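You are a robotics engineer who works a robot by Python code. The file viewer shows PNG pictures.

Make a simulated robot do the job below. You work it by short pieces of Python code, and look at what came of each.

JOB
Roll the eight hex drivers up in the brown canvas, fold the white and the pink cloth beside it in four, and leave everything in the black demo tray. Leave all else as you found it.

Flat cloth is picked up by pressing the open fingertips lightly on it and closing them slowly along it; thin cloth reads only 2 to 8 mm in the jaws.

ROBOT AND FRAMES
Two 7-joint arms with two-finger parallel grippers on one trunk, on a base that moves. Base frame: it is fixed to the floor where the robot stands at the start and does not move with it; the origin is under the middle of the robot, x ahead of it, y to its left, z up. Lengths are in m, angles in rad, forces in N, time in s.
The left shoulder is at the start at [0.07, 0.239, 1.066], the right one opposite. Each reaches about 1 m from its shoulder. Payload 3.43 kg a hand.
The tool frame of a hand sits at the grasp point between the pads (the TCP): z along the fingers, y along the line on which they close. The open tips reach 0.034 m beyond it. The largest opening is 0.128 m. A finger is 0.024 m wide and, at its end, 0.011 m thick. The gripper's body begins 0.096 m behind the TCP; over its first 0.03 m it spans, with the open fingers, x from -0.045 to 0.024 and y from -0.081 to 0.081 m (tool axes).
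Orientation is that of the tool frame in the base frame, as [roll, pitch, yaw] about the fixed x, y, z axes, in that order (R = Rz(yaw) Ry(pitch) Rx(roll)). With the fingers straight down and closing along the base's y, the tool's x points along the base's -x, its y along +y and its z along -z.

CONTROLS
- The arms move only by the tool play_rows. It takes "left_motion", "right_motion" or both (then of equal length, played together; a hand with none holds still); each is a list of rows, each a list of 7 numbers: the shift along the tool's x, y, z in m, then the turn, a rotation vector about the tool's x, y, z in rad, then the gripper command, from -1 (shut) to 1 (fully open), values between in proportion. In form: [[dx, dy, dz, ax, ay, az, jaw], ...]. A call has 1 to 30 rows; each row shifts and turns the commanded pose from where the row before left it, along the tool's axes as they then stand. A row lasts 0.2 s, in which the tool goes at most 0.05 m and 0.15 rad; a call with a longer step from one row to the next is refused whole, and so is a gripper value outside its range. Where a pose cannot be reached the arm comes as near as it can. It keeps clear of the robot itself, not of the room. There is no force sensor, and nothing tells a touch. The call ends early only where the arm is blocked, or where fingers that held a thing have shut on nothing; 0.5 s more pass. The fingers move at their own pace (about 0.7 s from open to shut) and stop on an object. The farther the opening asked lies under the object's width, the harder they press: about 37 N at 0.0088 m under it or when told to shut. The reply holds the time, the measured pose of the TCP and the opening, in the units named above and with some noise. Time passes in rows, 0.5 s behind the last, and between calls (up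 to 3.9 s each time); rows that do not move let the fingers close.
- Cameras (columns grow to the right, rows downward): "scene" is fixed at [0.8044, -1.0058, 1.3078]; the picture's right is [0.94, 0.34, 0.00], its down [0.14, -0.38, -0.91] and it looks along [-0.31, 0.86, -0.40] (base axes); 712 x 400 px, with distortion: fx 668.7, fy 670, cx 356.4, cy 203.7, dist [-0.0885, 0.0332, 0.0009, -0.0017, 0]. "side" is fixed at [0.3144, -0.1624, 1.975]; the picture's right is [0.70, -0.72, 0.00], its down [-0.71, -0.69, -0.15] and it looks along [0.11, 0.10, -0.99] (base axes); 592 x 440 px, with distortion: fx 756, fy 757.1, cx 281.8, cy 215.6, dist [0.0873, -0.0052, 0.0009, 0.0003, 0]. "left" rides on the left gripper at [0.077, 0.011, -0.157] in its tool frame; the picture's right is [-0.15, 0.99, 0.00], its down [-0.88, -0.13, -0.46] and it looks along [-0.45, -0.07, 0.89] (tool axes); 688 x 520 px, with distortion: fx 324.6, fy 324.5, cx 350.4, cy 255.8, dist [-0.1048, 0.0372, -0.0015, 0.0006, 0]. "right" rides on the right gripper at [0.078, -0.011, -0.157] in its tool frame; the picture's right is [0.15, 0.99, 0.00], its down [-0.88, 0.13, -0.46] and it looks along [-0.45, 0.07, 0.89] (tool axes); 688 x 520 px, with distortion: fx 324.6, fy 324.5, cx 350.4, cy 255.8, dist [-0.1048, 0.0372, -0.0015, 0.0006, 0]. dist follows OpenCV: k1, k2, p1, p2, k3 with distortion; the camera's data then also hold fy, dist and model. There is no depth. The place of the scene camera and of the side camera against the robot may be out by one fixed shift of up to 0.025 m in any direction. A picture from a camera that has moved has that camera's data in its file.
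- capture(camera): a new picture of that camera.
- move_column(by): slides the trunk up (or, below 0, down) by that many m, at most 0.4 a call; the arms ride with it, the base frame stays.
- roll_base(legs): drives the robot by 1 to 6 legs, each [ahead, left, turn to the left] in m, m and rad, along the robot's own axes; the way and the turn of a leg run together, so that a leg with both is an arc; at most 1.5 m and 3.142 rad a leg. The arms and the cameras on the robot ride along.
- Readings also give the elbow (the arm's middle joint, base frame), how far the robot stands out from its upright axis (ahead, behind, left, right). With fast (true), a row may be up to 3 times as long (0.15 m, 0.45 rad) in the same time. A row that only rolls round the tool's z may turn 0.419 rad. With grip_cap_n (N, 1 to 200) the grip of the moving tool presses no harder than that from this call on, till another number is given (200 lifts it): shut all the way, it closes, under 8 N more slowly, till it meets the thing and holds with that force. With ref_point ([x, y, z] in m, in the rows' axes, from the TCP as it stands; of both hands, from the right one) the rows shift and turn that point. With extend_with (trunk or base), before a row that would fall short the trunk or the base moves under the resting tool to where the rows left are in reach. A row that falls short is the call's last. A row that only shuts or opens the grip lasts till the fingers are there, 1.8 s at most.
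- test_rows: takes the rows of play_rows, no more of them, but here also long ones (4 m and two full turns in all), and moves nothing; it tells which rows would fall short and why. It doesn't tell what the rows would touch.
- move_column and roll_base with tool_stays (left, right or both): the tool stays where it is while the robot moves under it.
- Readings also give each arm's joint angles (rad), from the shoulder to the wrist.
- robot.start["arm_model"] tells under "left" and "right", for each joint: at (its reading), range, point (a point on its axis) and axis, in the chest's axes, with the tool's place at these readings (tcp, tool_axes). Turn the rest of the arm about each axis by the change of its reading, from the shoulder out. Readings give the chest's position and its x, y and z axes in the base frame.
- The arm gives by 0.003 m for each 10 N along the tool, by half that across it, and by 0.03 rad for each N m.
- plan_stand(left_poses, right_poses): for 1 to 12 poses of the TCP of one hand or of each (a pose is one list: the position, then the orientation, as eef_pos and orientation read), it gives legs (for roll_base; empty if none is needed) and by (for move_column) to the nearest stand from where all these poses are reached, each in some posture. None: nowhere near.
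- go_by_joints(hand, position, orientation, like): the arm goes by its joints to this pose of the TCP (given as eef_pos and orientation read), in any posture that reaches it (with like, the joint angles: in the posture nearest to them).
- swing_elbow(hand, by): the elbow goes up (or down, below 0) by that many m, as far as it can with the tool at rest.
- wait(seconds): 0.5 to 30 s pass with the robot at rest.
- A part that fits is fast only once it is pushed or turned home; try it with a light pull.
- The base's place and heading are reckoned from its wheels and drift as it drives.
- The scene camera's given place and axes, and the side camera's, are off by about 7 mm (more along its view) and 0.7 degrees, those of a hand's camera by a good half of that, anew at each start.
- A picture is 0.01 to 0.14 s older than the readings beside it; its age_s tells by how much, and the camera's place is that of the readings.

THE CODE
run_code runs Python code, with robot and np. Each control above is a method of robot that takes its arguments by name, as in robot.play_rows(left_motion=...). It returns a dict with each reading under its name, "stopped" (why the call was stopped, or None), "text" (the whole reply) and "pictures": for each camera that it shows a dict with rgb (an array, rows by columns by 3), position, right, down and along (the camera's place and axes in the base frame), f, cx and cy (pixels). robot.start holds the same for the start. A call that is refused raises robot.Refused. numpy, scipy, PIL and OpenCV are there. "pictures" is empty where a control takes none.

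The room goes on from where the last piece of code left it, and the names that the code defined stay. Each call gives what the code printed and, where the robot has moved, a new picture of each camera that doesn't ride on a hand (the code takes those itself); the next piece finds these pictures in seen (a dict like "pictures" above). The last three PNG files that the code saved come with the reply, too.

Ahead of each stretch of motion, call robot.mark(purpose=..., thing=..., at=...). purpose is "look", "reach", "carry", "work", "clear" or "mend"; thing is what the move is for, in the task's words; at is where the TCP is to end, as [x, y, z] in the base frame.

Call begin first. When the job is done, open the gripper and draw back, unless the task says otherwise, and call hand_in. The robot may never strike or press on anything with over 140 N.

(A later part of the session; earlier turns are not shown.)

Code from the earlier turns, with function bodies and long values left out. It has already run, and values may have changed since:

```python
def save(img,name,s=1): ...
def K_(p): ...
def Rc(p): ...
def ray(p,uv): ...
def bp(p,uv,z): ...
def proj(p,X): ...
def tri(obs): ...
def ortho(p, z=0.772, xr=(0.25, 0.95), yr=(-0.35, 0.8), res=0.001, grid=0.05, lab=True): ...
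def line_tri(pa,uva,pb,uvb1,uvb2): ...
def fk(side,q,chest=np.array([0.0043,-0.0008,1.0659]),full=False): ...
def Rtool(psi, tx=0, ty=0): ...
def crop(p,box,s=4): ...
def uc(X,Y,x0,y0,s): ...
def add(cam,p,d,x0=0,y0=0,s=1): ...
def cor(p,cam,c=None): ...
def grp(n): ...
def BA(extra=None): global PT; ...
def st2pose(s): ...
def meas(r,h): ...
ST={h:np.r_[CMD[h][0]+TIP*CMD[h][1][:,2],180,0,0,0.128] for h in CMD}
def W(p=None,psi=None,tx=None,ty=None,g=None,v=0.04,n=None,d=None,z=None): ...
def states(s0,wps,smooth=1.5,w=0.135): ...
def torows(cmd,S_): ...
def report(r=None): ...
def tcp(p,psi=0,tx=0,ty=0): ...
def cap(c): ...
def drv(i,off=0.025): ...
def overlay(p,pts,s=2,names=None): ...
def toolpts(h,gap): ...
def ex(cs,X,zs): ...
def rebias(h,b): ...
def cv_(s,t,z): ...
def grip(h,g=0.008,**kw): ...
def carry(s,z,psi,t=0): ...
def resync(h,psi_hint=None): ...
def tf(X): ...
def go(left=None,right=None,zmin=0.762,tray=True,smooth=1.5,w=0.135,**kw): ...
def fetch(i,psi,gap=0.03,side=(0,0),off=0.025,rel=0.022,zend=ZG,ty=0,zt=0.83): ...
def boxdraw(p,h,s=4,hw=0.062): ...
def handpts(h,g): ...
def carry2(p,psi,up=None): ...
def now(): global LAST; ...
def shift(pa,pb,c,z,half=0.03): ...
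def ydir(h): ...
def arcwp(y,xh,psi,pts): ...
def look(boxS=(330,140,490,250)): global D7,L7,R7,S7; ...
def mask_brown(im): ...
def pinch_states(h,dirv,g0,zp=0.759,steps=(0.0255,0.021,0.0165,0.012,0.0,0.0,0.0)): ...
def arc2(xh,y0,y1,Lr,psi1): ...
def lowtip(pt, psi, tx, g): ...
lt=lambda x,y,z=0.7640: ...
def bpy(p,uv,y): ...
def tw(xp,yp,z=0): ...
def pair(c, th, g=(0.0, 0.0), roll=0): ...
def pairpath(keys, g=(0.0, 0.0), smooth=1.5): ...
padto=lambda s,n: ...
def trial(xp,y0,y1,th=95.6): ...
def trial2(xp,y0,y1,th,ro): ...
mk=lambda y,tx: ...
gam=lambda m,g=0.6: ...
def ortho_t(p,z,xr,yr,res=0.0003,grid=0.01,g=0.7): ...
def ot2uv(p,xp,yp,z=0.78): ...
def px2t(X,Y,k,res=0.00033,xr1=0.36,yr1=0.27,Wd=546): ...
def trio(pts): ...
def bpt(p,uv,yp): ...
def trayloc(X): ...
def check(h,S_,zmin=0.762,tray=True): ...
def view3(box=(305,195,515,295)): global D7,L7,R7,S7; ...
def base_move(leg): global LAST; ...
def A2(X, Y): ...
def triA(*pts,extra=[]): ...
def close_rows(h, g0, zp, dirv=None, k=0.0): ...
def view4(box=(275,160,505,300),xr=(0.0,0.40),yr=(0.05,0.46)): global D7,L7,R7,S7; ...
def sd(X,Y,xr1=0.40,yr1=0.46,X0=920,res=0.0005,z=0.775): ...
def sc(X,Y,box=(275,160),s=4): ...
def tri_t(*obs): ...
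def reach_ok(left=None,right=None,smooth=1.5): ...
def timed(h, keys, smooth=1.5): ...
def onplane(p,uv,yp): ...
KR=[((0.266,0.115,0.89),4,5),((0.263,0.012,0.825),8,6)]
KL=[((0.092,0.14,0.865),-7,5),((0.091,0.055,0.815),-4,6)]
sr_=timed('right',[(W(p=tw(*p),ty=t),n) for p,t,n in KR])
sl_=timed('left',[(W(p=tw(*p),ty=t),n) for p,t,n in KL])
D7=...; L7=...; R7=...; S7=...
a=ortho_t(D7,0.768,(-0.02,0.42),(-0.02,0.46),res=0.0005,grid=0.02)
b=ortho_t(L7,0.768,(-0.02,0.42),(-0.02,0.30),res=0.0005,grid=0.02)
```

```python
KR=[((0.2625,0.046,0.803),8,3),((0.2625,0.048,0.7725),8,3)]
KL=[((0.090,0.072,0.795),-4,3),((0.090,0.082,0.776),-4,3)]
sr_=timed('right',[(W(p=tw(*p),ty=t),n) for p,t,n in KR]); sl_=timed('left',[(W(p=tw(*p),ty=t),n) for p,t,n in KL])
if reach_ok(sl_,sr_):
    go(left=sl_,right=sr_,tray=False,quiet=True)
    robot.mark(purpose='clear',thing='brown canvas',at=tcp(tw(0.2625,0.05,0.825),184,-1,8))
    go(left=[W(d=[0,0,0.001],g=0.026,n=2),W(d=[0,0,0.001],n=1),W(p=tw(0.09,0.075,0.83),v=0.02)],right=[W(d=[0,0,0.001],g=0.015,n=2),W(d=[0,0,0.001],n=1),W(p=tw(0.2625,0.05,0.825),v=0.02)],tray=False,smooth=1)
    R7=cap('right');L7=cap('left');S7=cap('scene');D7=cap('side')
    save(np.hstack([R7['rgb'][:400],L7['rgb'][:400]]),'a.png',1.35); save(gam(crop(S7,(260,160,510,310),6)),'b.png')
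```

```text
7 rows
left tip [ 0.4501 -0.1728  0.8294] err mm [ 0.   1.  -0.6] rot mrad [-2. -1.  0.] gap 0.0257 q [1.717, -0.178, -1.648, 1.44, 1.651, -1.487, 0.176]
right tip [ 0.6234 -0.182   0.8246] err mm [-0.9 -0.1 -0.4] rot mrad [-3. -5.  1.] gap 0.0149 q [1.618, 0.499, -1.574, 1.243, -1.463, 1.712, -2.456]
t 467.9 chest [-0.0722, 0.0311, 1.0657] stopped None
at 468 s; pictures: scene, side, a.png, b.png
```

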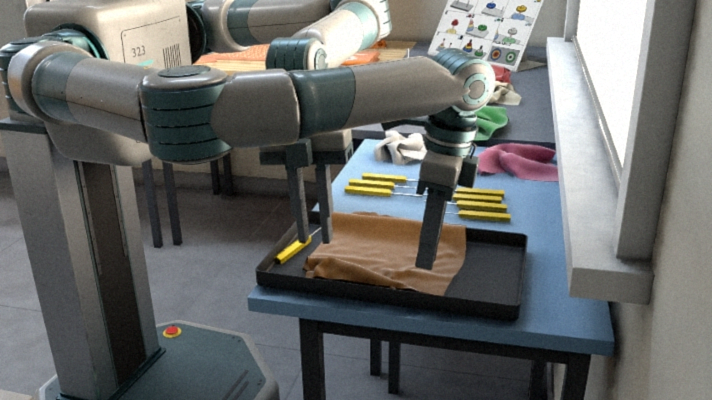

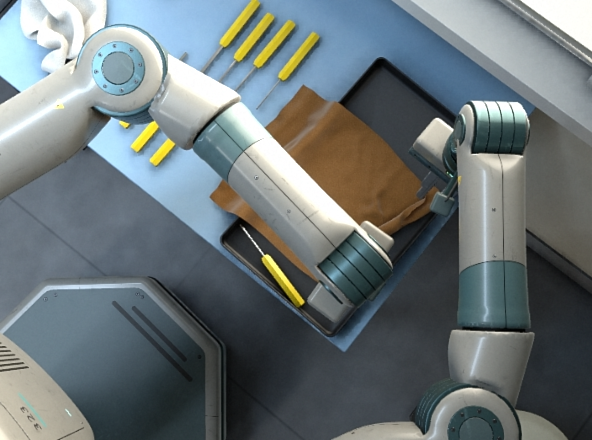

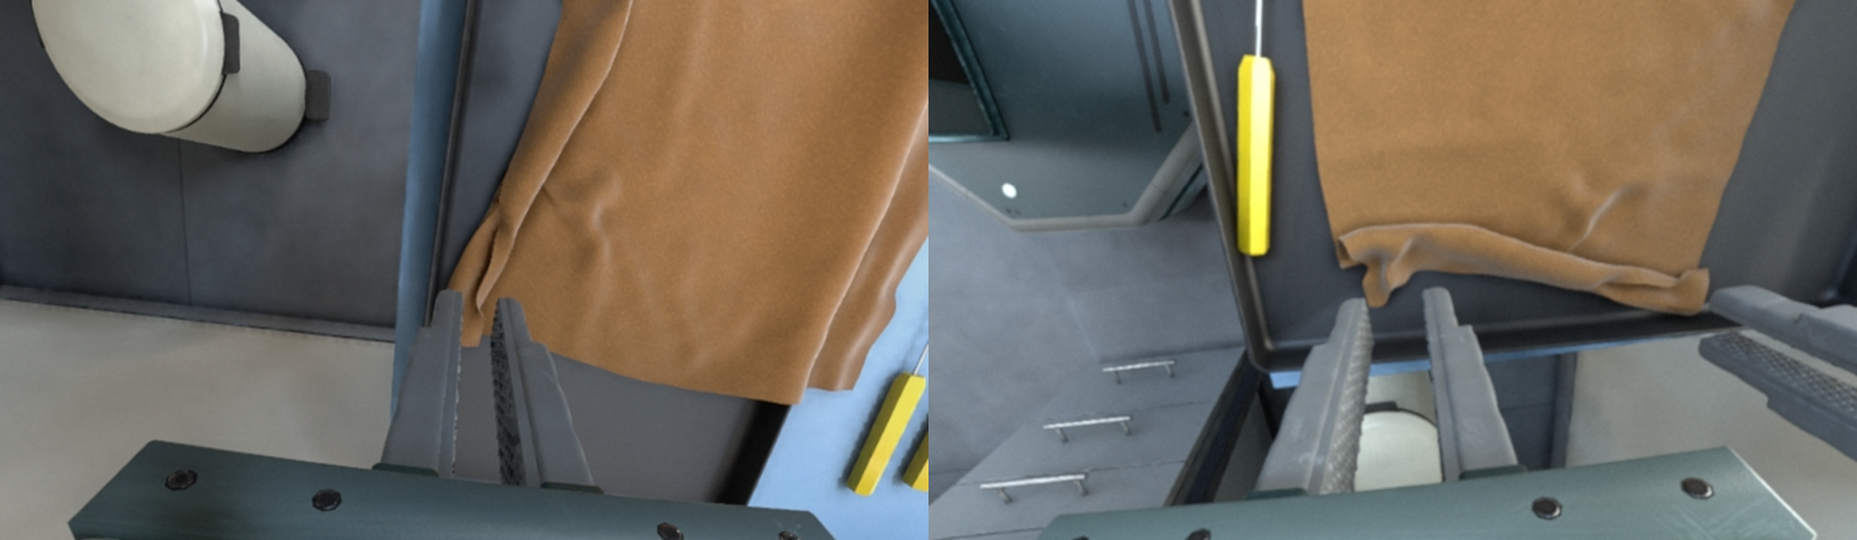

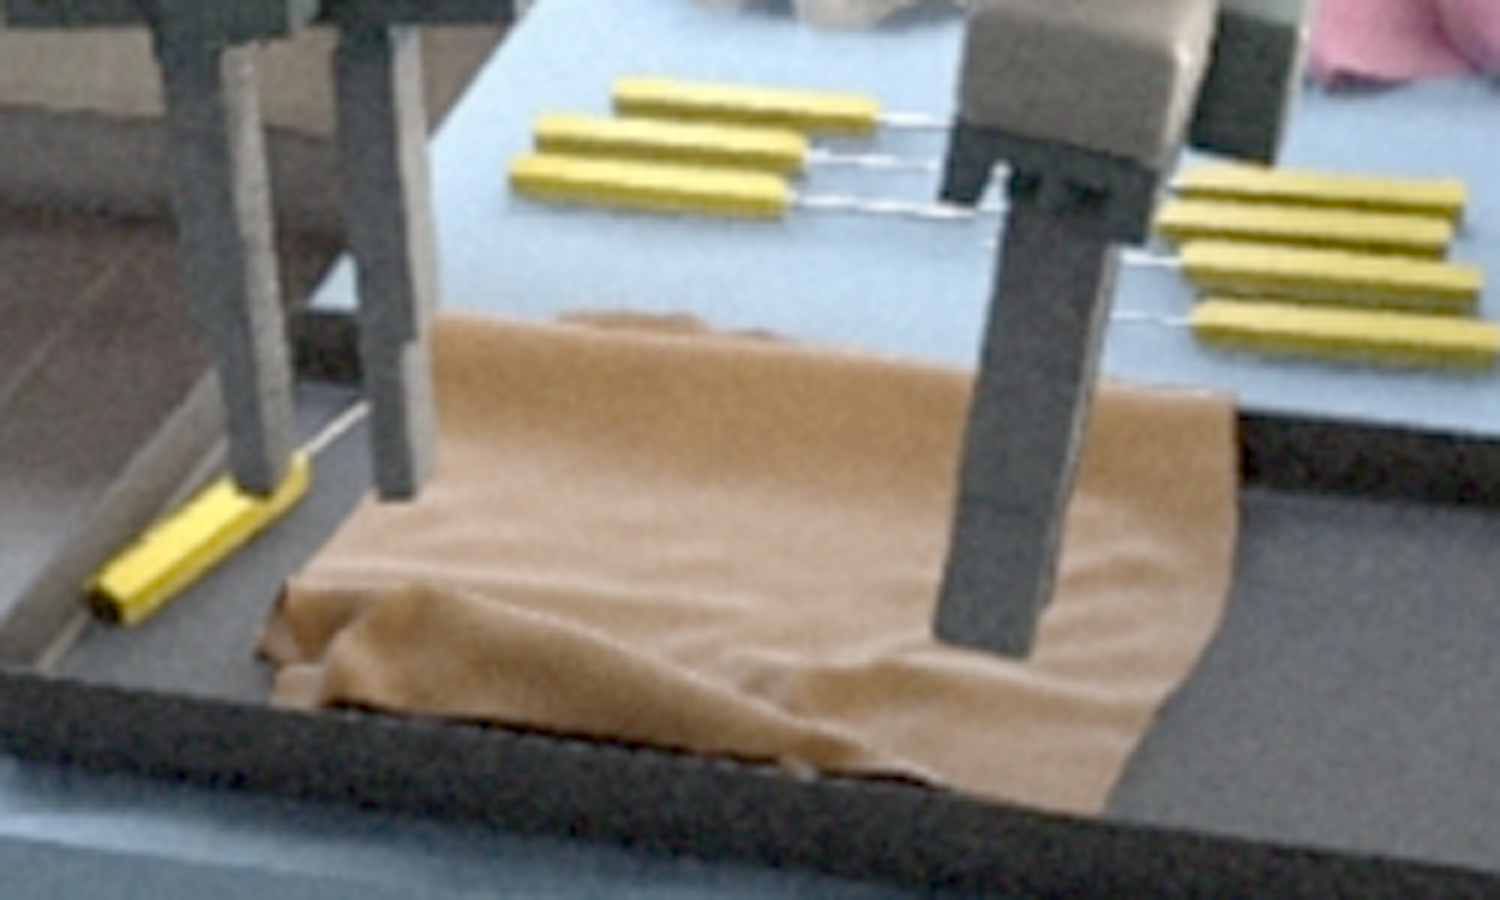

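```python
wl=[W(p=tw(0.10,0.14,0.85),psi=110,ty=0,v=0.045),W(p=tw(0.10,0.40,0.84),psi=180,v=0.045),W(p=tw(0.10,0.422,0.80),psi=185.6,g=0.027,v=0.03)]
wr=[W(p=tw(0.25,0.06,0.84),psi=165,ty=4,n=3),W(p=tw(0.16,0.11,0.85),psi=125,n=5),W(p=tw(0.045,0.178,0.835),psi=86,tx=1,ty=8,g=0.024,v=0.03),W(p=tw(0.038,0.181,0.808),psi=82.3,v=0.02)]
if reach_ok(wl,wr):
    robot.mark(purpose='reach',thing='hex drivers',at=tcp(tw(0.036,0.181,0.7665),82.3,1,8))
    go(left=wl,right=wr)
    R7=cap('right');L7=cap('left');S7=cap('scene');D7=cap('side')
    save(np.hstack([R7['rgb'][:400],L7['rgb'][:400]]),'a.png',1.35)
    save(np.hstack([ortho_t(R7,0.771,(-0.01,0.19),(0.09,0.29),res=0.00025,grid=0.01),ortho_t(L7,0.767,(0.02,0.22),(0.34,0.54),res=0.00025,grid=0.01)]),'b.png')
```

```text
17 rows
left tip [0.4259 0.173  0.799 ] err mm [-0.3  0.6 -1. ] rot mrad [-4. -3. -2.] gap 0.0257 q [1.751, 0.63, -1.787, 2.112, 1.635, -1.395, 1.553]
right tip [ 0.3874 -0.0732  0.8073] err mm [-0.5  0.1 -0.7] rot mrad [ 2.  1. -1.] gap 0.0231 q [1.644, 0.581, -1.634, 2.096, -1.393, 1.51, 0.073]
t 472.4 chest [-0.0728, 0.0328, 1.0668] stopped None
at 472 s; pictures: scene, side, a.png, b.png
```

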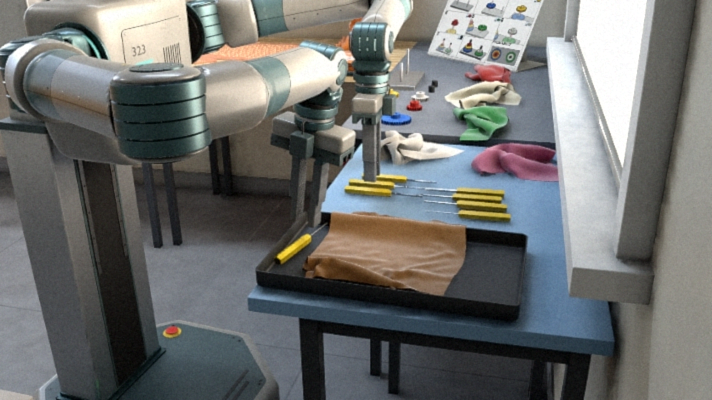

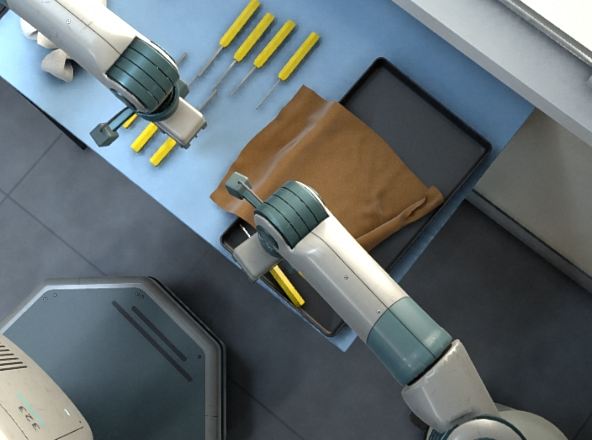

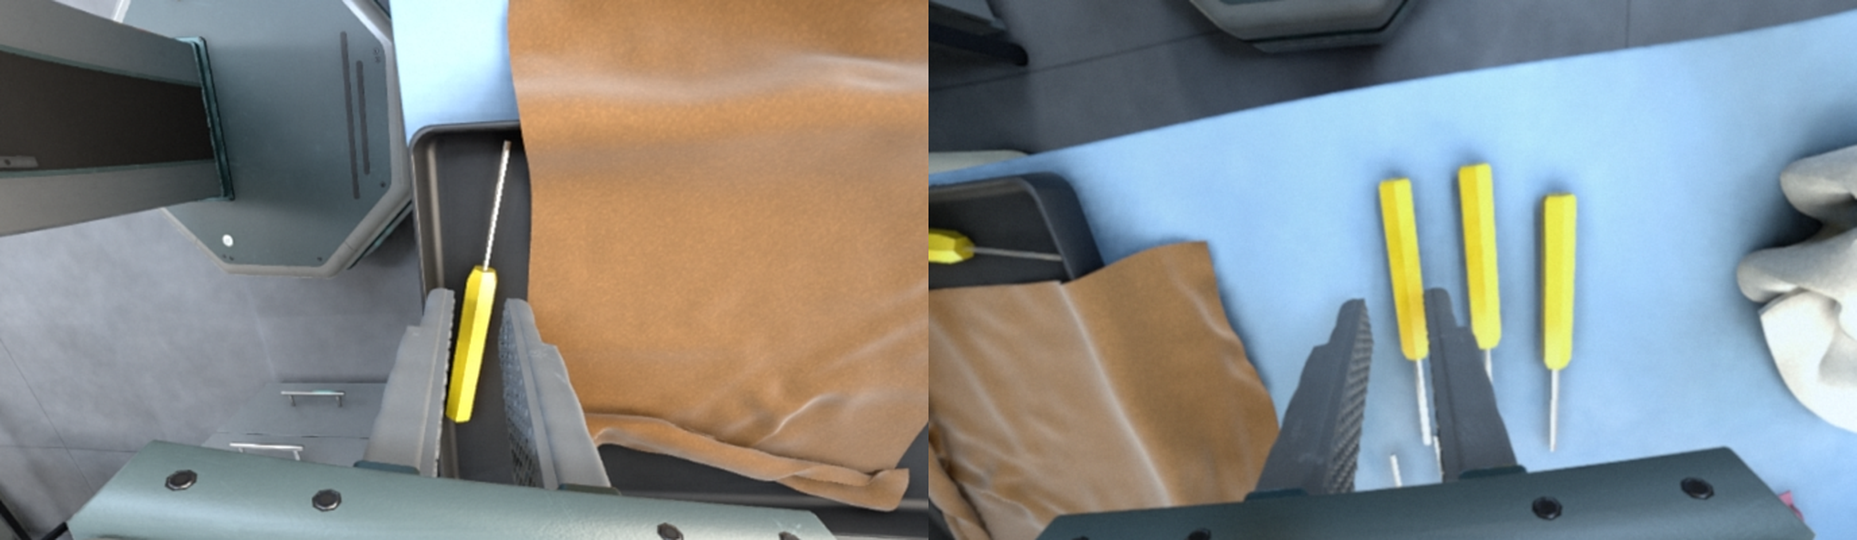

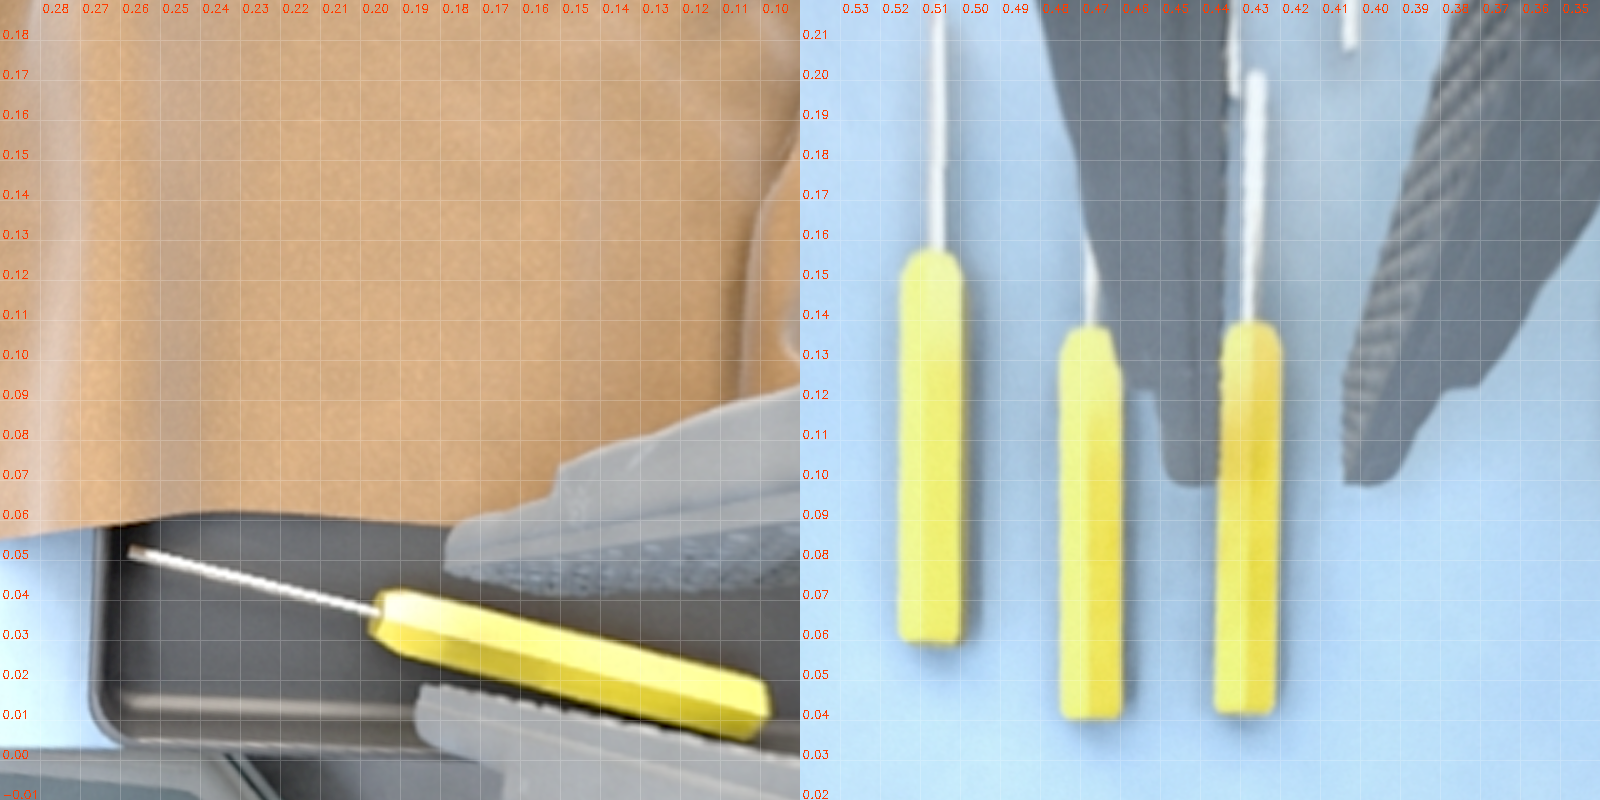

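```python
wr=[W(p=tw(0.0385,0.211,0.797),psi=81.3,tx=0,ty=0,g=0.0145,v=0.015),W(z=0.776,v=0.012),W(z=0.766,v=0.007)]
wl=[W(p=tw(0.092,0.4275,0.785),psi=184.8,v=0.012),W(z=0.7635,v=0.008)]
if reach_ok(wl,wr):
    go(left=wl,right=wr,tray=False,zmin=0.7605,smooth=1.2)
    R7=cap('right')
    r=go(left=[W(d=[0,0,0.0003],g=0,n=1),W(d=[0,0,0.0003],n=1)],right=[W(d=[0,0,0.0003],g=0,n=1),W(d=[0,0,0.0003],n=1)],tray=False,smooth=0,zmin=0.7605)
    R8=cap('right');L7=cap('left')
    save(np.hstack([crop(R7,(230,40,500,330),2),crop(R8,(230,40,500,330),2),crop(L7,(230,40,500,330),2)]),'a.png')
```

```text
7 rows
left tip [0.4173 0.1781 0.7627] err mm [-0.3  1.  -0.8] rot mrad [-4. -1.  4.] gap 0.0257 q [1.693, 0.641, -1.819, 2.138, 1.555, -1.365, 1.569]
right tip [ 0.3847 -0.043   0.7653] err mm [-0.8  0.6 -0.7] rot mrad [-2. -0.  0.] gap 0.0149 q [1.614, 0.492, -1.709, 2.176, -1.611, 1.456, 0.271]
t 474.2 chest [-0.0729, 0.033, 1.0656] stopped None
2 rows
left tip [0.4173 0.178  0.7627] err mm [-0.3  0.9 -1.4] rot mrad [-4. -1.  4.] gap 0.0158 q [1.693, 0.641, -1.819, 2.138, 1.557, -1.365, 1.569]
right tip [ 0.3847 -0.0431  0.7654] err mm [-0.8  0.5 -1.2] rot mrad [-2. -0.  0.] gap 0.0017 q [1.614, 0.492, -1.709, 2.176, -1.609, 1.456, 0.271]
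t 474.9 chest [-0.0729, 0.033, 1.0656] stopped None
at 475 s; pictures: scene, side, a.png
```

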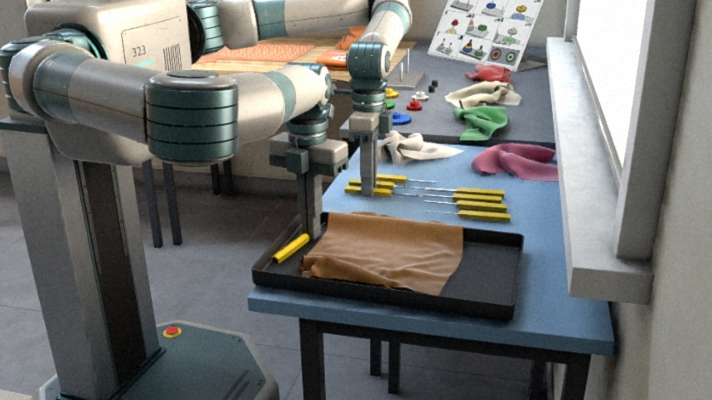

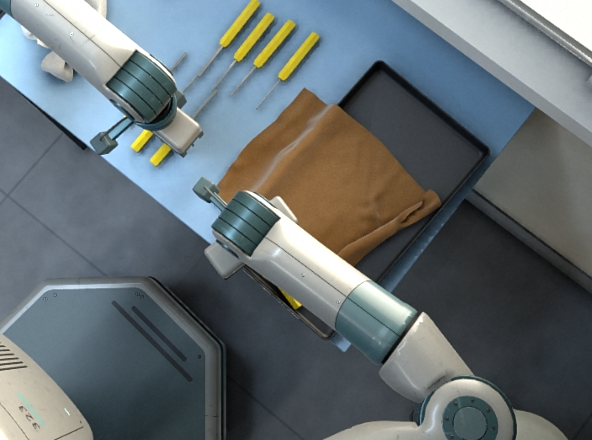

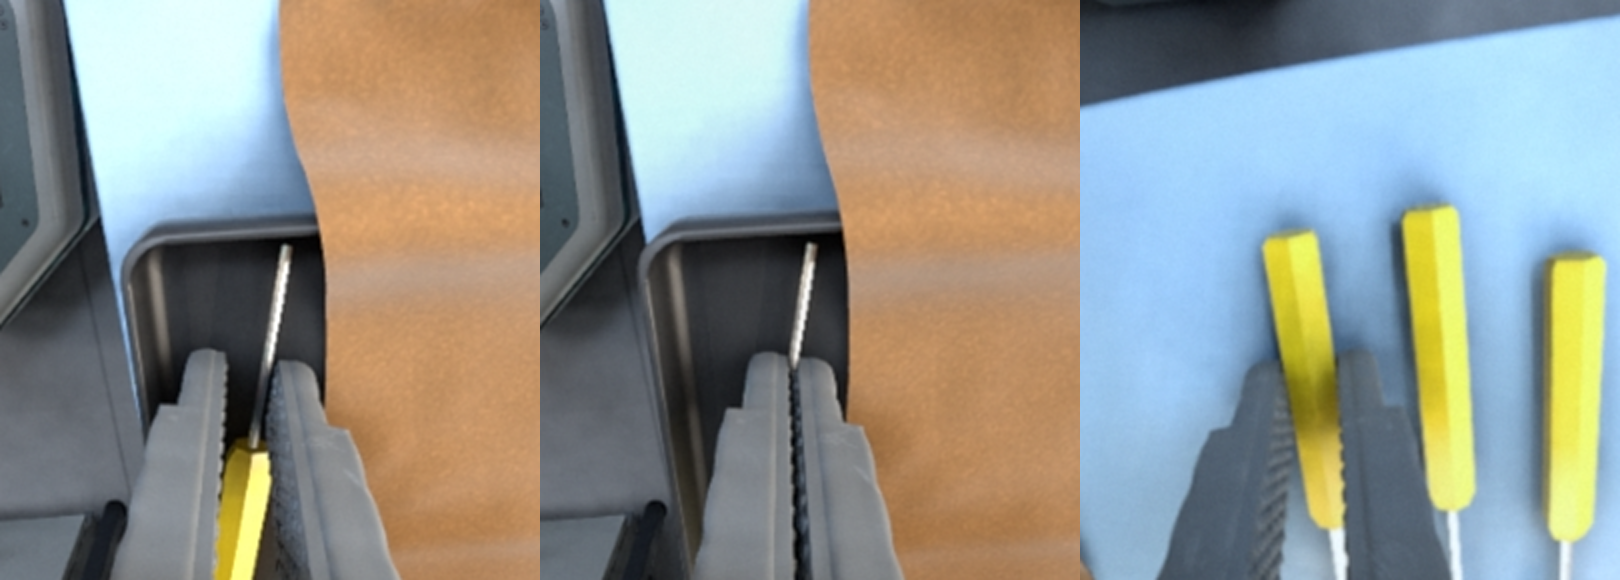

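```python
wr=[W(p=tw(0.0425,0.210,0.772),v=0.005),W(p=tw(0.047,0.21,0.812),v=0.02),W(p=tw(0.17,0.22,0.82),psi=12,v=0.03),W(p=tw(0.182,0.224,0.80),psi=5.6,v=0.018)]
wl=[W(z=0.80,v=0.015),W(p=tw(0.10,0.44,0.825),psi=185.6,v=0.02)]
if reach_ok(wl,wr):
    robot.mark(purpose='carry',thing='hex driver onto the canvas',at=tcp(tw(0.183,0.224,0.768),5.6))
    go(left=wl,right=wr,tray=False,zmin=0.7605,smooth=1.2)
    R7=cap('right');L7=cap('left');S7=cap('scene');D7=cap('side')
    save(np.hstack([R7['rgb'][:400],L7['rgb'][:400]]),'a.png',1.35)
    save(np.hstack([gam(crop(S7,(250,170,510,320),4)),ortho_t(D7,0.768,(0.0,0.36),(0.0,0.40),res=0.0006,grid=0.02)]),'b.png')
```

```text
15 rows
left tip [0.4243 0.1912 0.8241] err mm [-0.1  0.9 -0.9] rot mrad [-4. -1. -2.] gap 0.0158 q [1.801, 0.677, -1.772, 2.126, 1.691, -1.424, 1.515]
right tip [ 0.5272 -0.0158  0.7993] err mm [ 0.   0.7 -0.7] rot mrad [-1. -3.  1.] gap 0.0017 q [1.67, 0.377, -1.695, 1.689, -1.496, 1.473, 1.21]
t 478.4 chest [-0.0725, 0.0333, 1.0647] stopped None
at 478 s; pictures: scene, side, a.png, b.png
```

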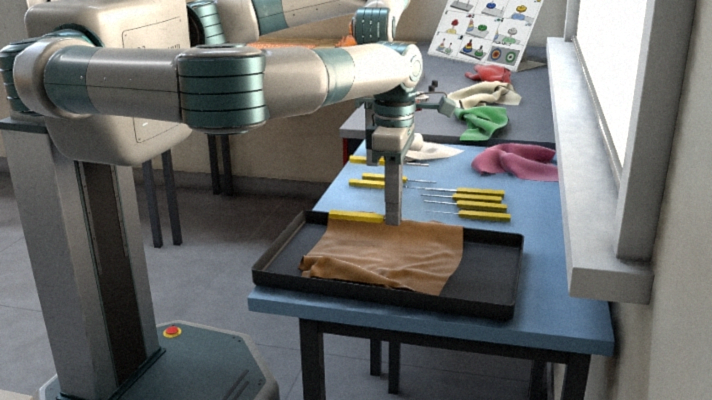

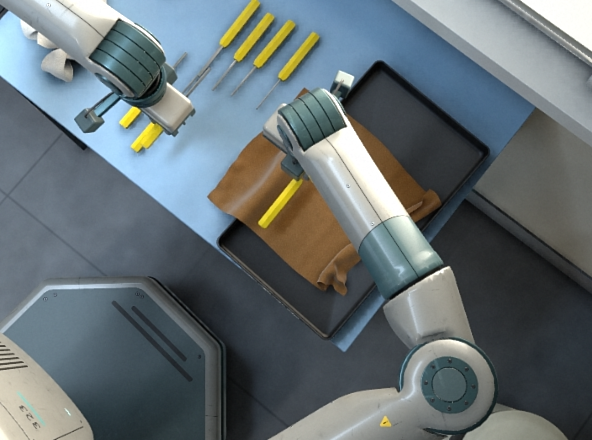

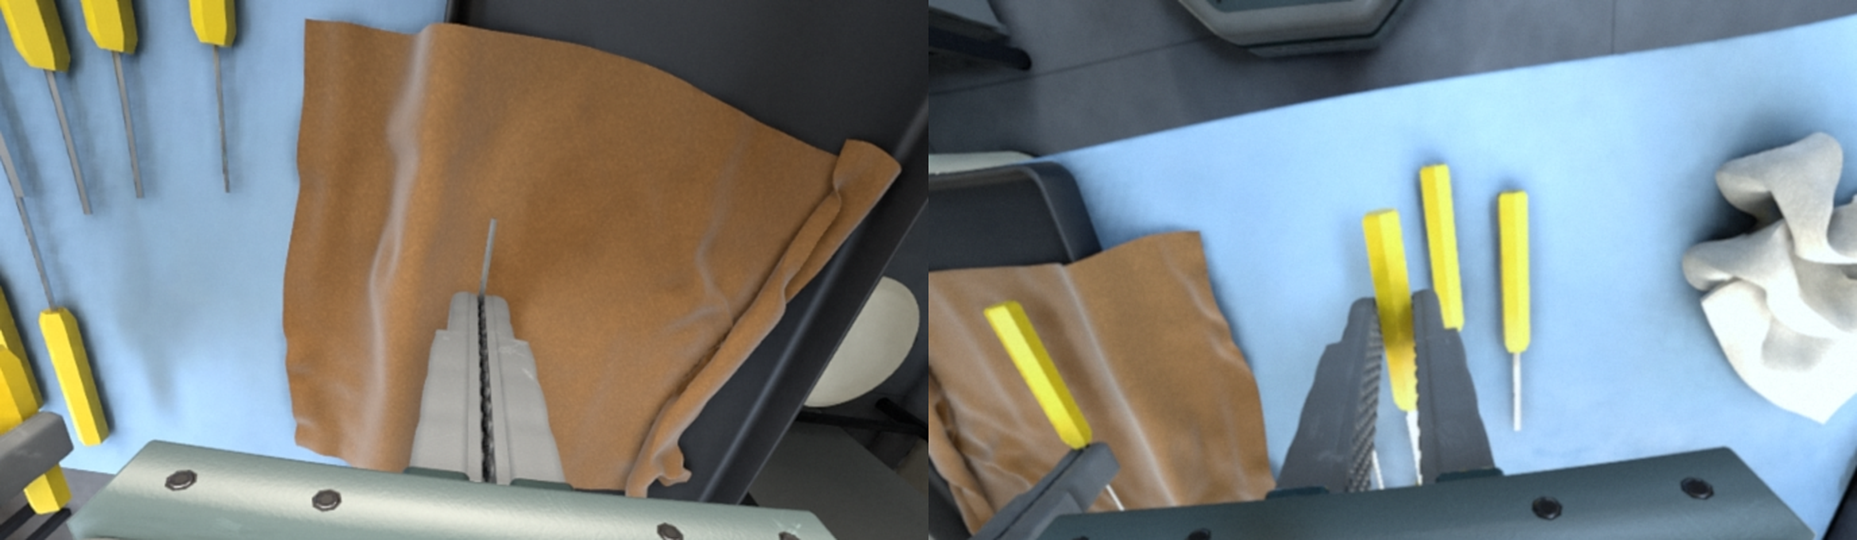

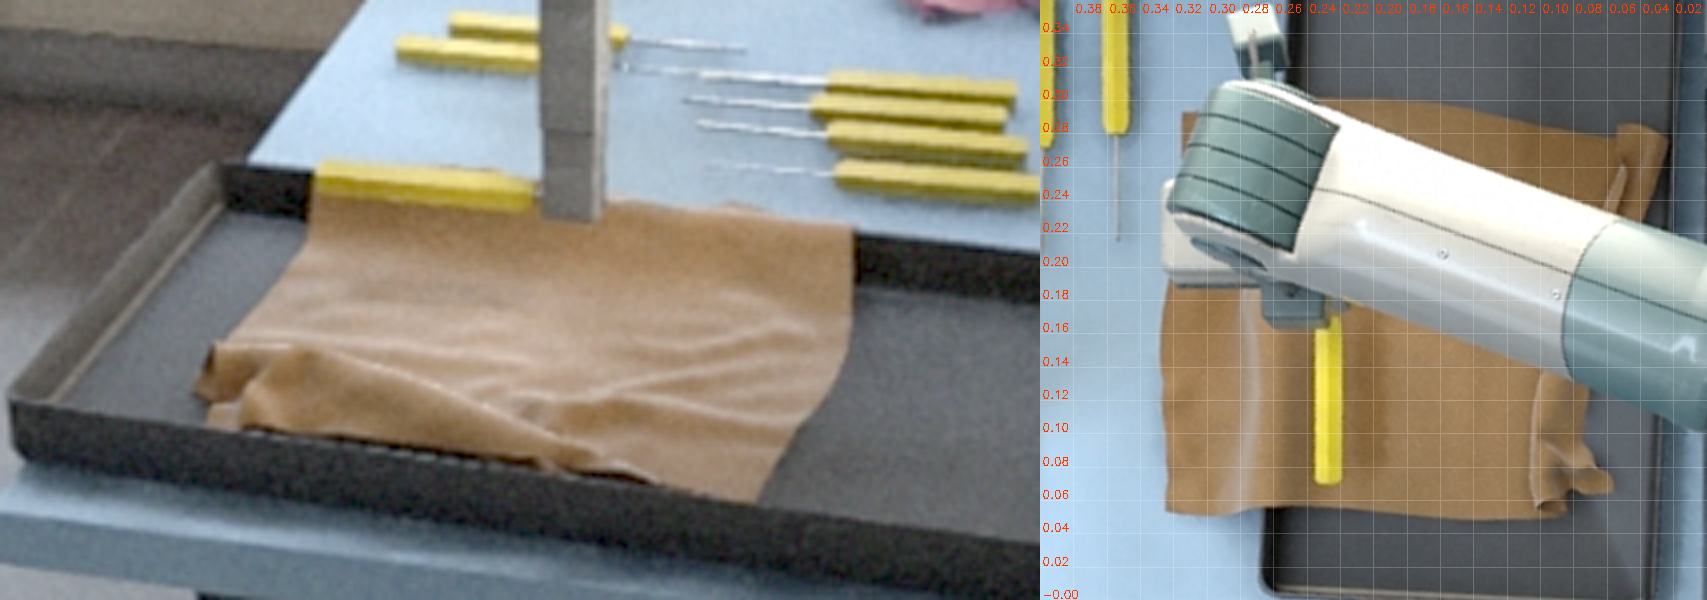

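```python
go(right=[W(p=tw(0.184,0.225,0.78),v=0.012),W(z=0.7685,v=0.006),W(d=[0,0,0.0005],g=0.016,n=2),W(d=[0,0,0.0005],n=1)],tray=False,smooth=1,quiet=True)
R8=cap('right')
wr=[W(z=0.805,v=0.018),W(p=tw(0.20,0.17,0.835),v=0.035),W(p=tw(0.25,-0.08,0.84),psi=15,g=0.06,v=0.048)]
wl=[W(n=4),W(p=tw(0.118,0.23,0.825),v=0.045),W(p=tw(0.1225,0.195,0.797),v=0.025)]
if reach_ok(wl,wr):
    robot.mark(purpose='carry',thing='next hex driver onto the canvas',at=tcp(tw(0.1225,0.195,0.769),185.6))
    go(left=wl,right=wr,tray=False,smooth=1.2)
    R7=cap('right');L7=cap('left');S7=cap('scene');D7=cap('side')
    save(np.hstack([R7['rgb'][:400],L7['rgb'][:400]]),'a.png',1.35)
    save(np.hstack([gam(crop(S7,(250,170,510,320),4)),ortho_t(L7,0.772,(0.04,0.22),(0.10,0.28),res=0.0003,grid=0.01)]),'b.png')
```

```text
12 rows
left tip [ 0.4703 -0.0502  0.7971] err mm [-0.4  1.1  0.1] rot mrad [-3. -1. -2.] gap 0.0158 q [1.712, 0.096, -1.737, 1.648, 1.695, -1.401, 1.621]
right tip [ 0.6238 -0.3124  0.8399] err mm [-0.5  0.1 -0.1] rot mrad [-2.  2.  2.] gap 0.0597 q [1.714, 0.761, -1.686, 1.372, -1.47, 1.576, 0.347]
t 484.9 chest [-0.0723, 0.0312, 1.0649] stopped None
at 485 s; pictures: scene, side, a.png, b.png
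```

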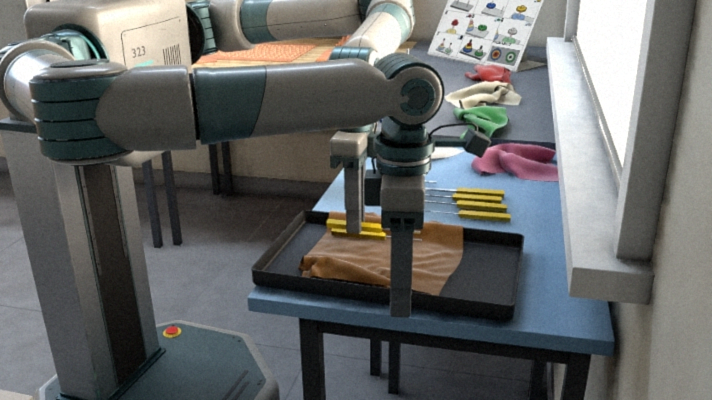

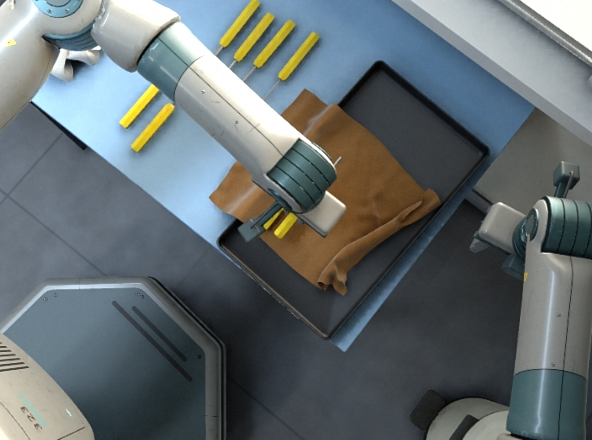

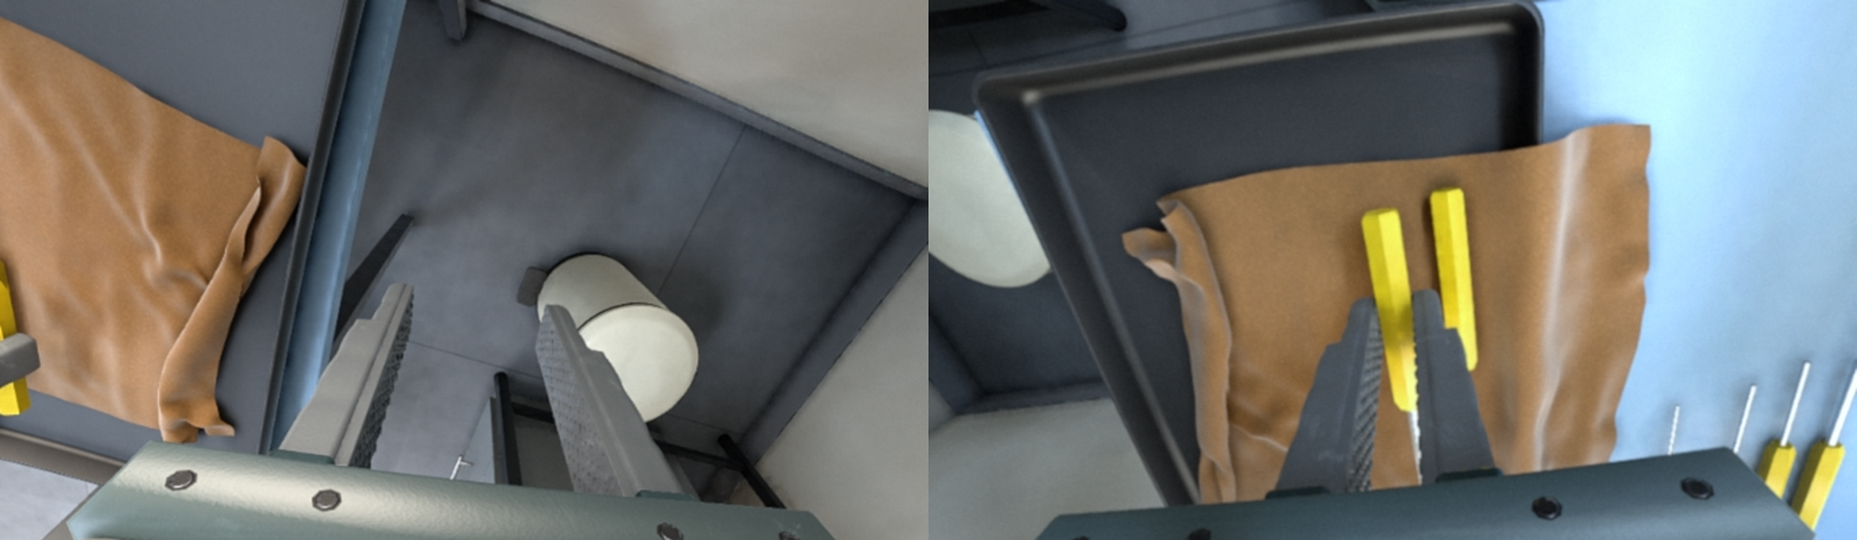

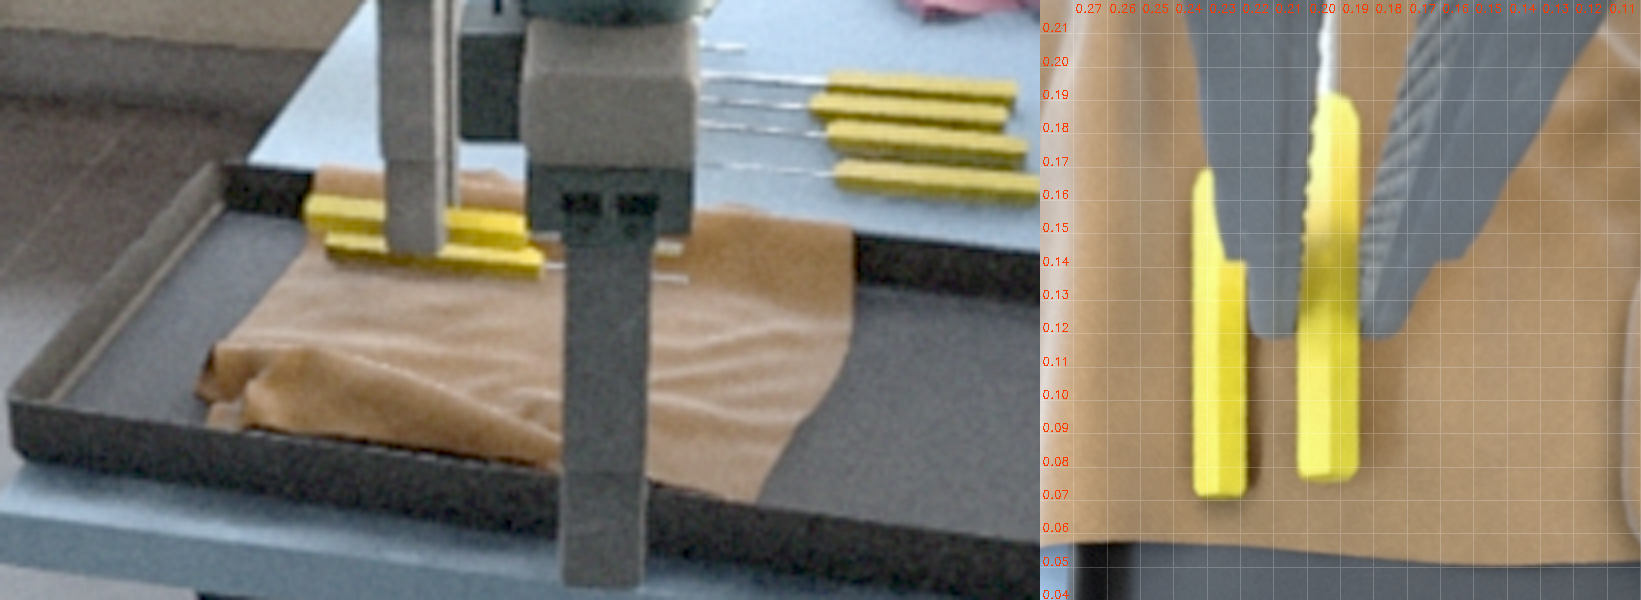

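```python
def cycle(place,pick,nxt,psi_pick=185.6,zpl=0.769,hover=0.797,label='next hex driver'):
    w1=[W(p=tw(*place,0.782),v=0.012),W(z=zpl,v=0.007)]
    w2=[W(d=[0,0,0.0005],g=0.0225,n=2),W(d=[0,0,0.0005],n=0.7),W(z=0.80,v=0.018)]
    if pick is not None:
        mid=np.array(place)*0.8+np.array(pick)*0.2; mid2=np.array(place)*0.15+np.array(pick)*0.85
        w2+=[W(p=tw(*mid,0.822),v=0.04),W(p=tw(*mid2,0.815),psi=psi_pick,g=0.027,v=0.048),W(p=tw(*pick,0.788),v=0.028),W(z=0.7635,v=0.010)]
        mid=np.array(pick)*0.85+np.array(nxt)*0.15; mid2=np.array(pick)*0.15+np.array(nxt)*0.85
        w3=[W(d=[0,0,0.0003],g=0,n=1),W(d=[0,0,0.0003],n=1.5),W(z=0.795,v=0.018),W(p=tw(*mid,0.822),v=0.04),W(p=tw(*mid2,0.82),psi=185.6,v=0.048),W(p=tw(*nxt,hover),v=0.028)]
    else: w3=[]
    if not reach_ok(left=w1+w2+w3): return
    go(left=w1,tray=False,zmin=0.7605,smooth=1,quiet=True)
    if pick is None: return
    robot.mark(purpose='reach',thing=label,at=tcp(tw(*pick,0.7635),psi_pick))
    go(left=w2,tray=False,zmin=0.7605,smooth=1.1,quiet=True)
    robot.mark(purpose='carry',thing='hex driver onto the canvas',at=tcp(tw(*nxt,zpl),185.6))
    s=states(ST['left'],w3,1.1); s[:,6]=0
    go(left=s,tray=False,zmin=0.7605)
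def lookL(xr=(0.04,0.30),yr=(0.08,0.28)):
    global R7,L7,S7,D7
    R7=cap('right');L7=cap('left');S7=cap('scene');D7=cap('side')
    a=ortho_t(L7,0.772,xr,yr,res=0.0004,grid=0.01); b=gam(crop(S7,(290,170,520,300),5))
    H=max(a.shape[0],b.shape[0]); pad=lambda m:np.pad(m,((0,H-m.shape[0]),(0,0),(0,0)))
    save(np.hstack([pad(a),pad(b)]),'a.png')
cycle((0.1225,0.1955),(0.0905,0.4665),(0.1225,0.165))
lookL()
```

```text
13 rows
left tip [ 0.4726 -0.0804  0.7972] err mm [-1.   0.6  0.2] rot mrad [ 1. -0. -2.] gap 0.0158 q [1.712, 0.023, -1.742, 1.569, 1.709, -1.4, 1.613]
right tip [ 0.6238 -0.3121  0.84  ] err mm [-0.5  0.3  0. ] rot mrad [-1.  3.  2.] gap 0.0597 q [1.712, 0.761, -1.688, 1.374, -1.47, 1.574, 0.347]
t 493.1 chest [-0.0723, 0.031, 1.0664] stopped None
at 493 s; pictures: scene, side, a.png
```

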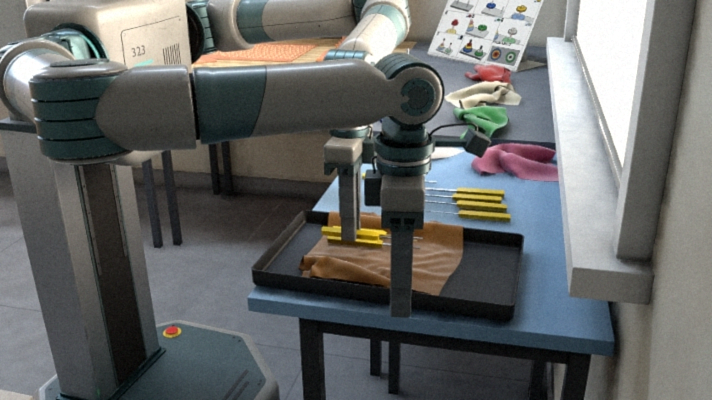

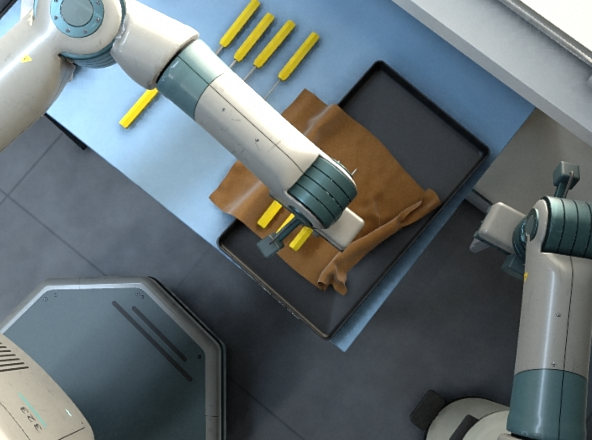

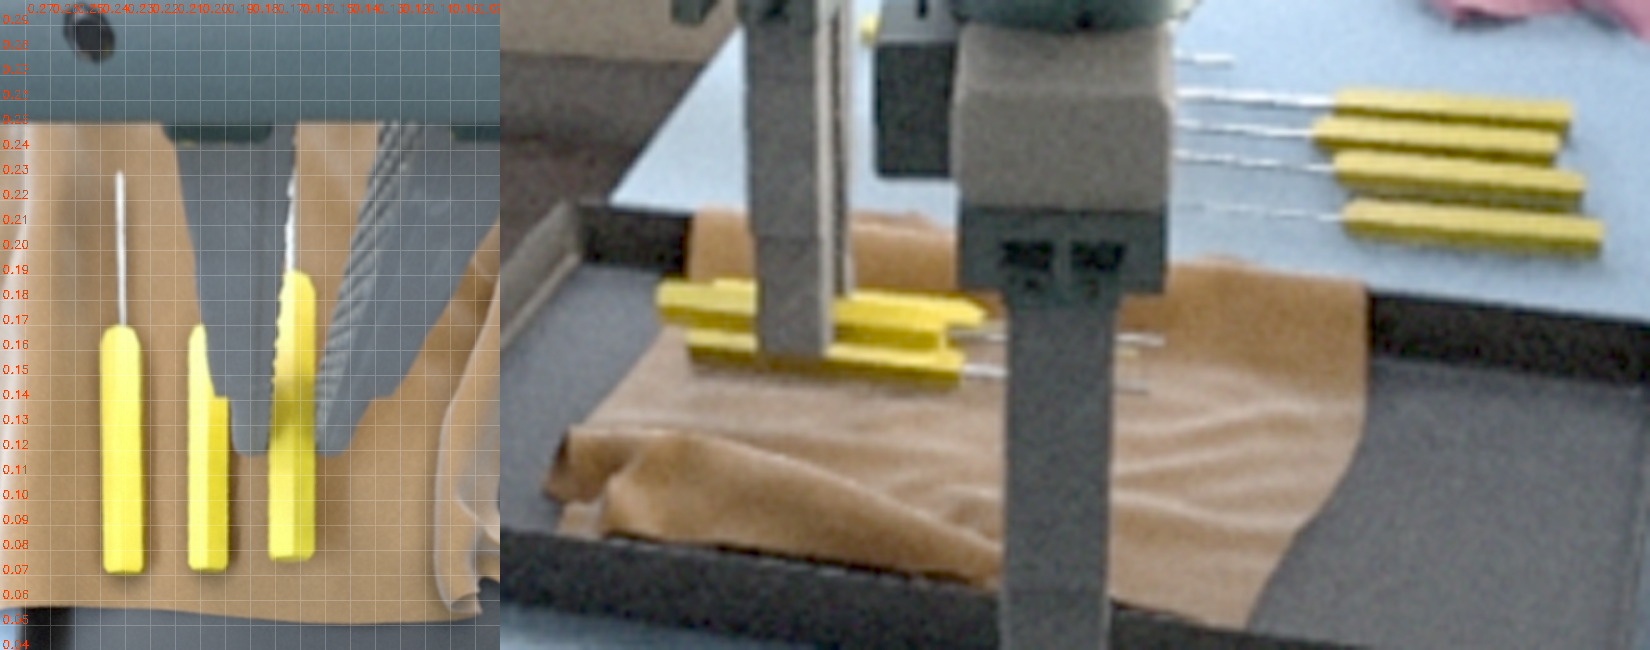

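```python
cycle((0.1225,0.165),(0.1095,0.5065),(0.1225,0.135))
lookL()
save(ortho_t(D7,0.767,(0.15,0.40),(0.30,0.52),res=0.0004,grid=0.01),'b.png')
```

```text
15 rows
left tip [ 0.4763 -0.1098  0.7966] err mm [-0.3  1.1 -0.4] rot mrad [-1. -2. -2.] gap 0.0158 q [1.703, -0.045, -1.735, 1.484, 1.714, -1.408, 1.597]
right tip [ 0.6239 -0.3123  0.8399] err mm [-0.4  0.1 -0.1] rot mrad [-1.  3.  2.] gap 0.0597 q [1.712, 0.761, -1.688, 1.372, -1.47, 1.574, 0.347]
t 503.6 chest [-0.0723, 0.0308, 1.0661] stopped None
at 504 s; pictures: scene, side, a.png, b.png
```

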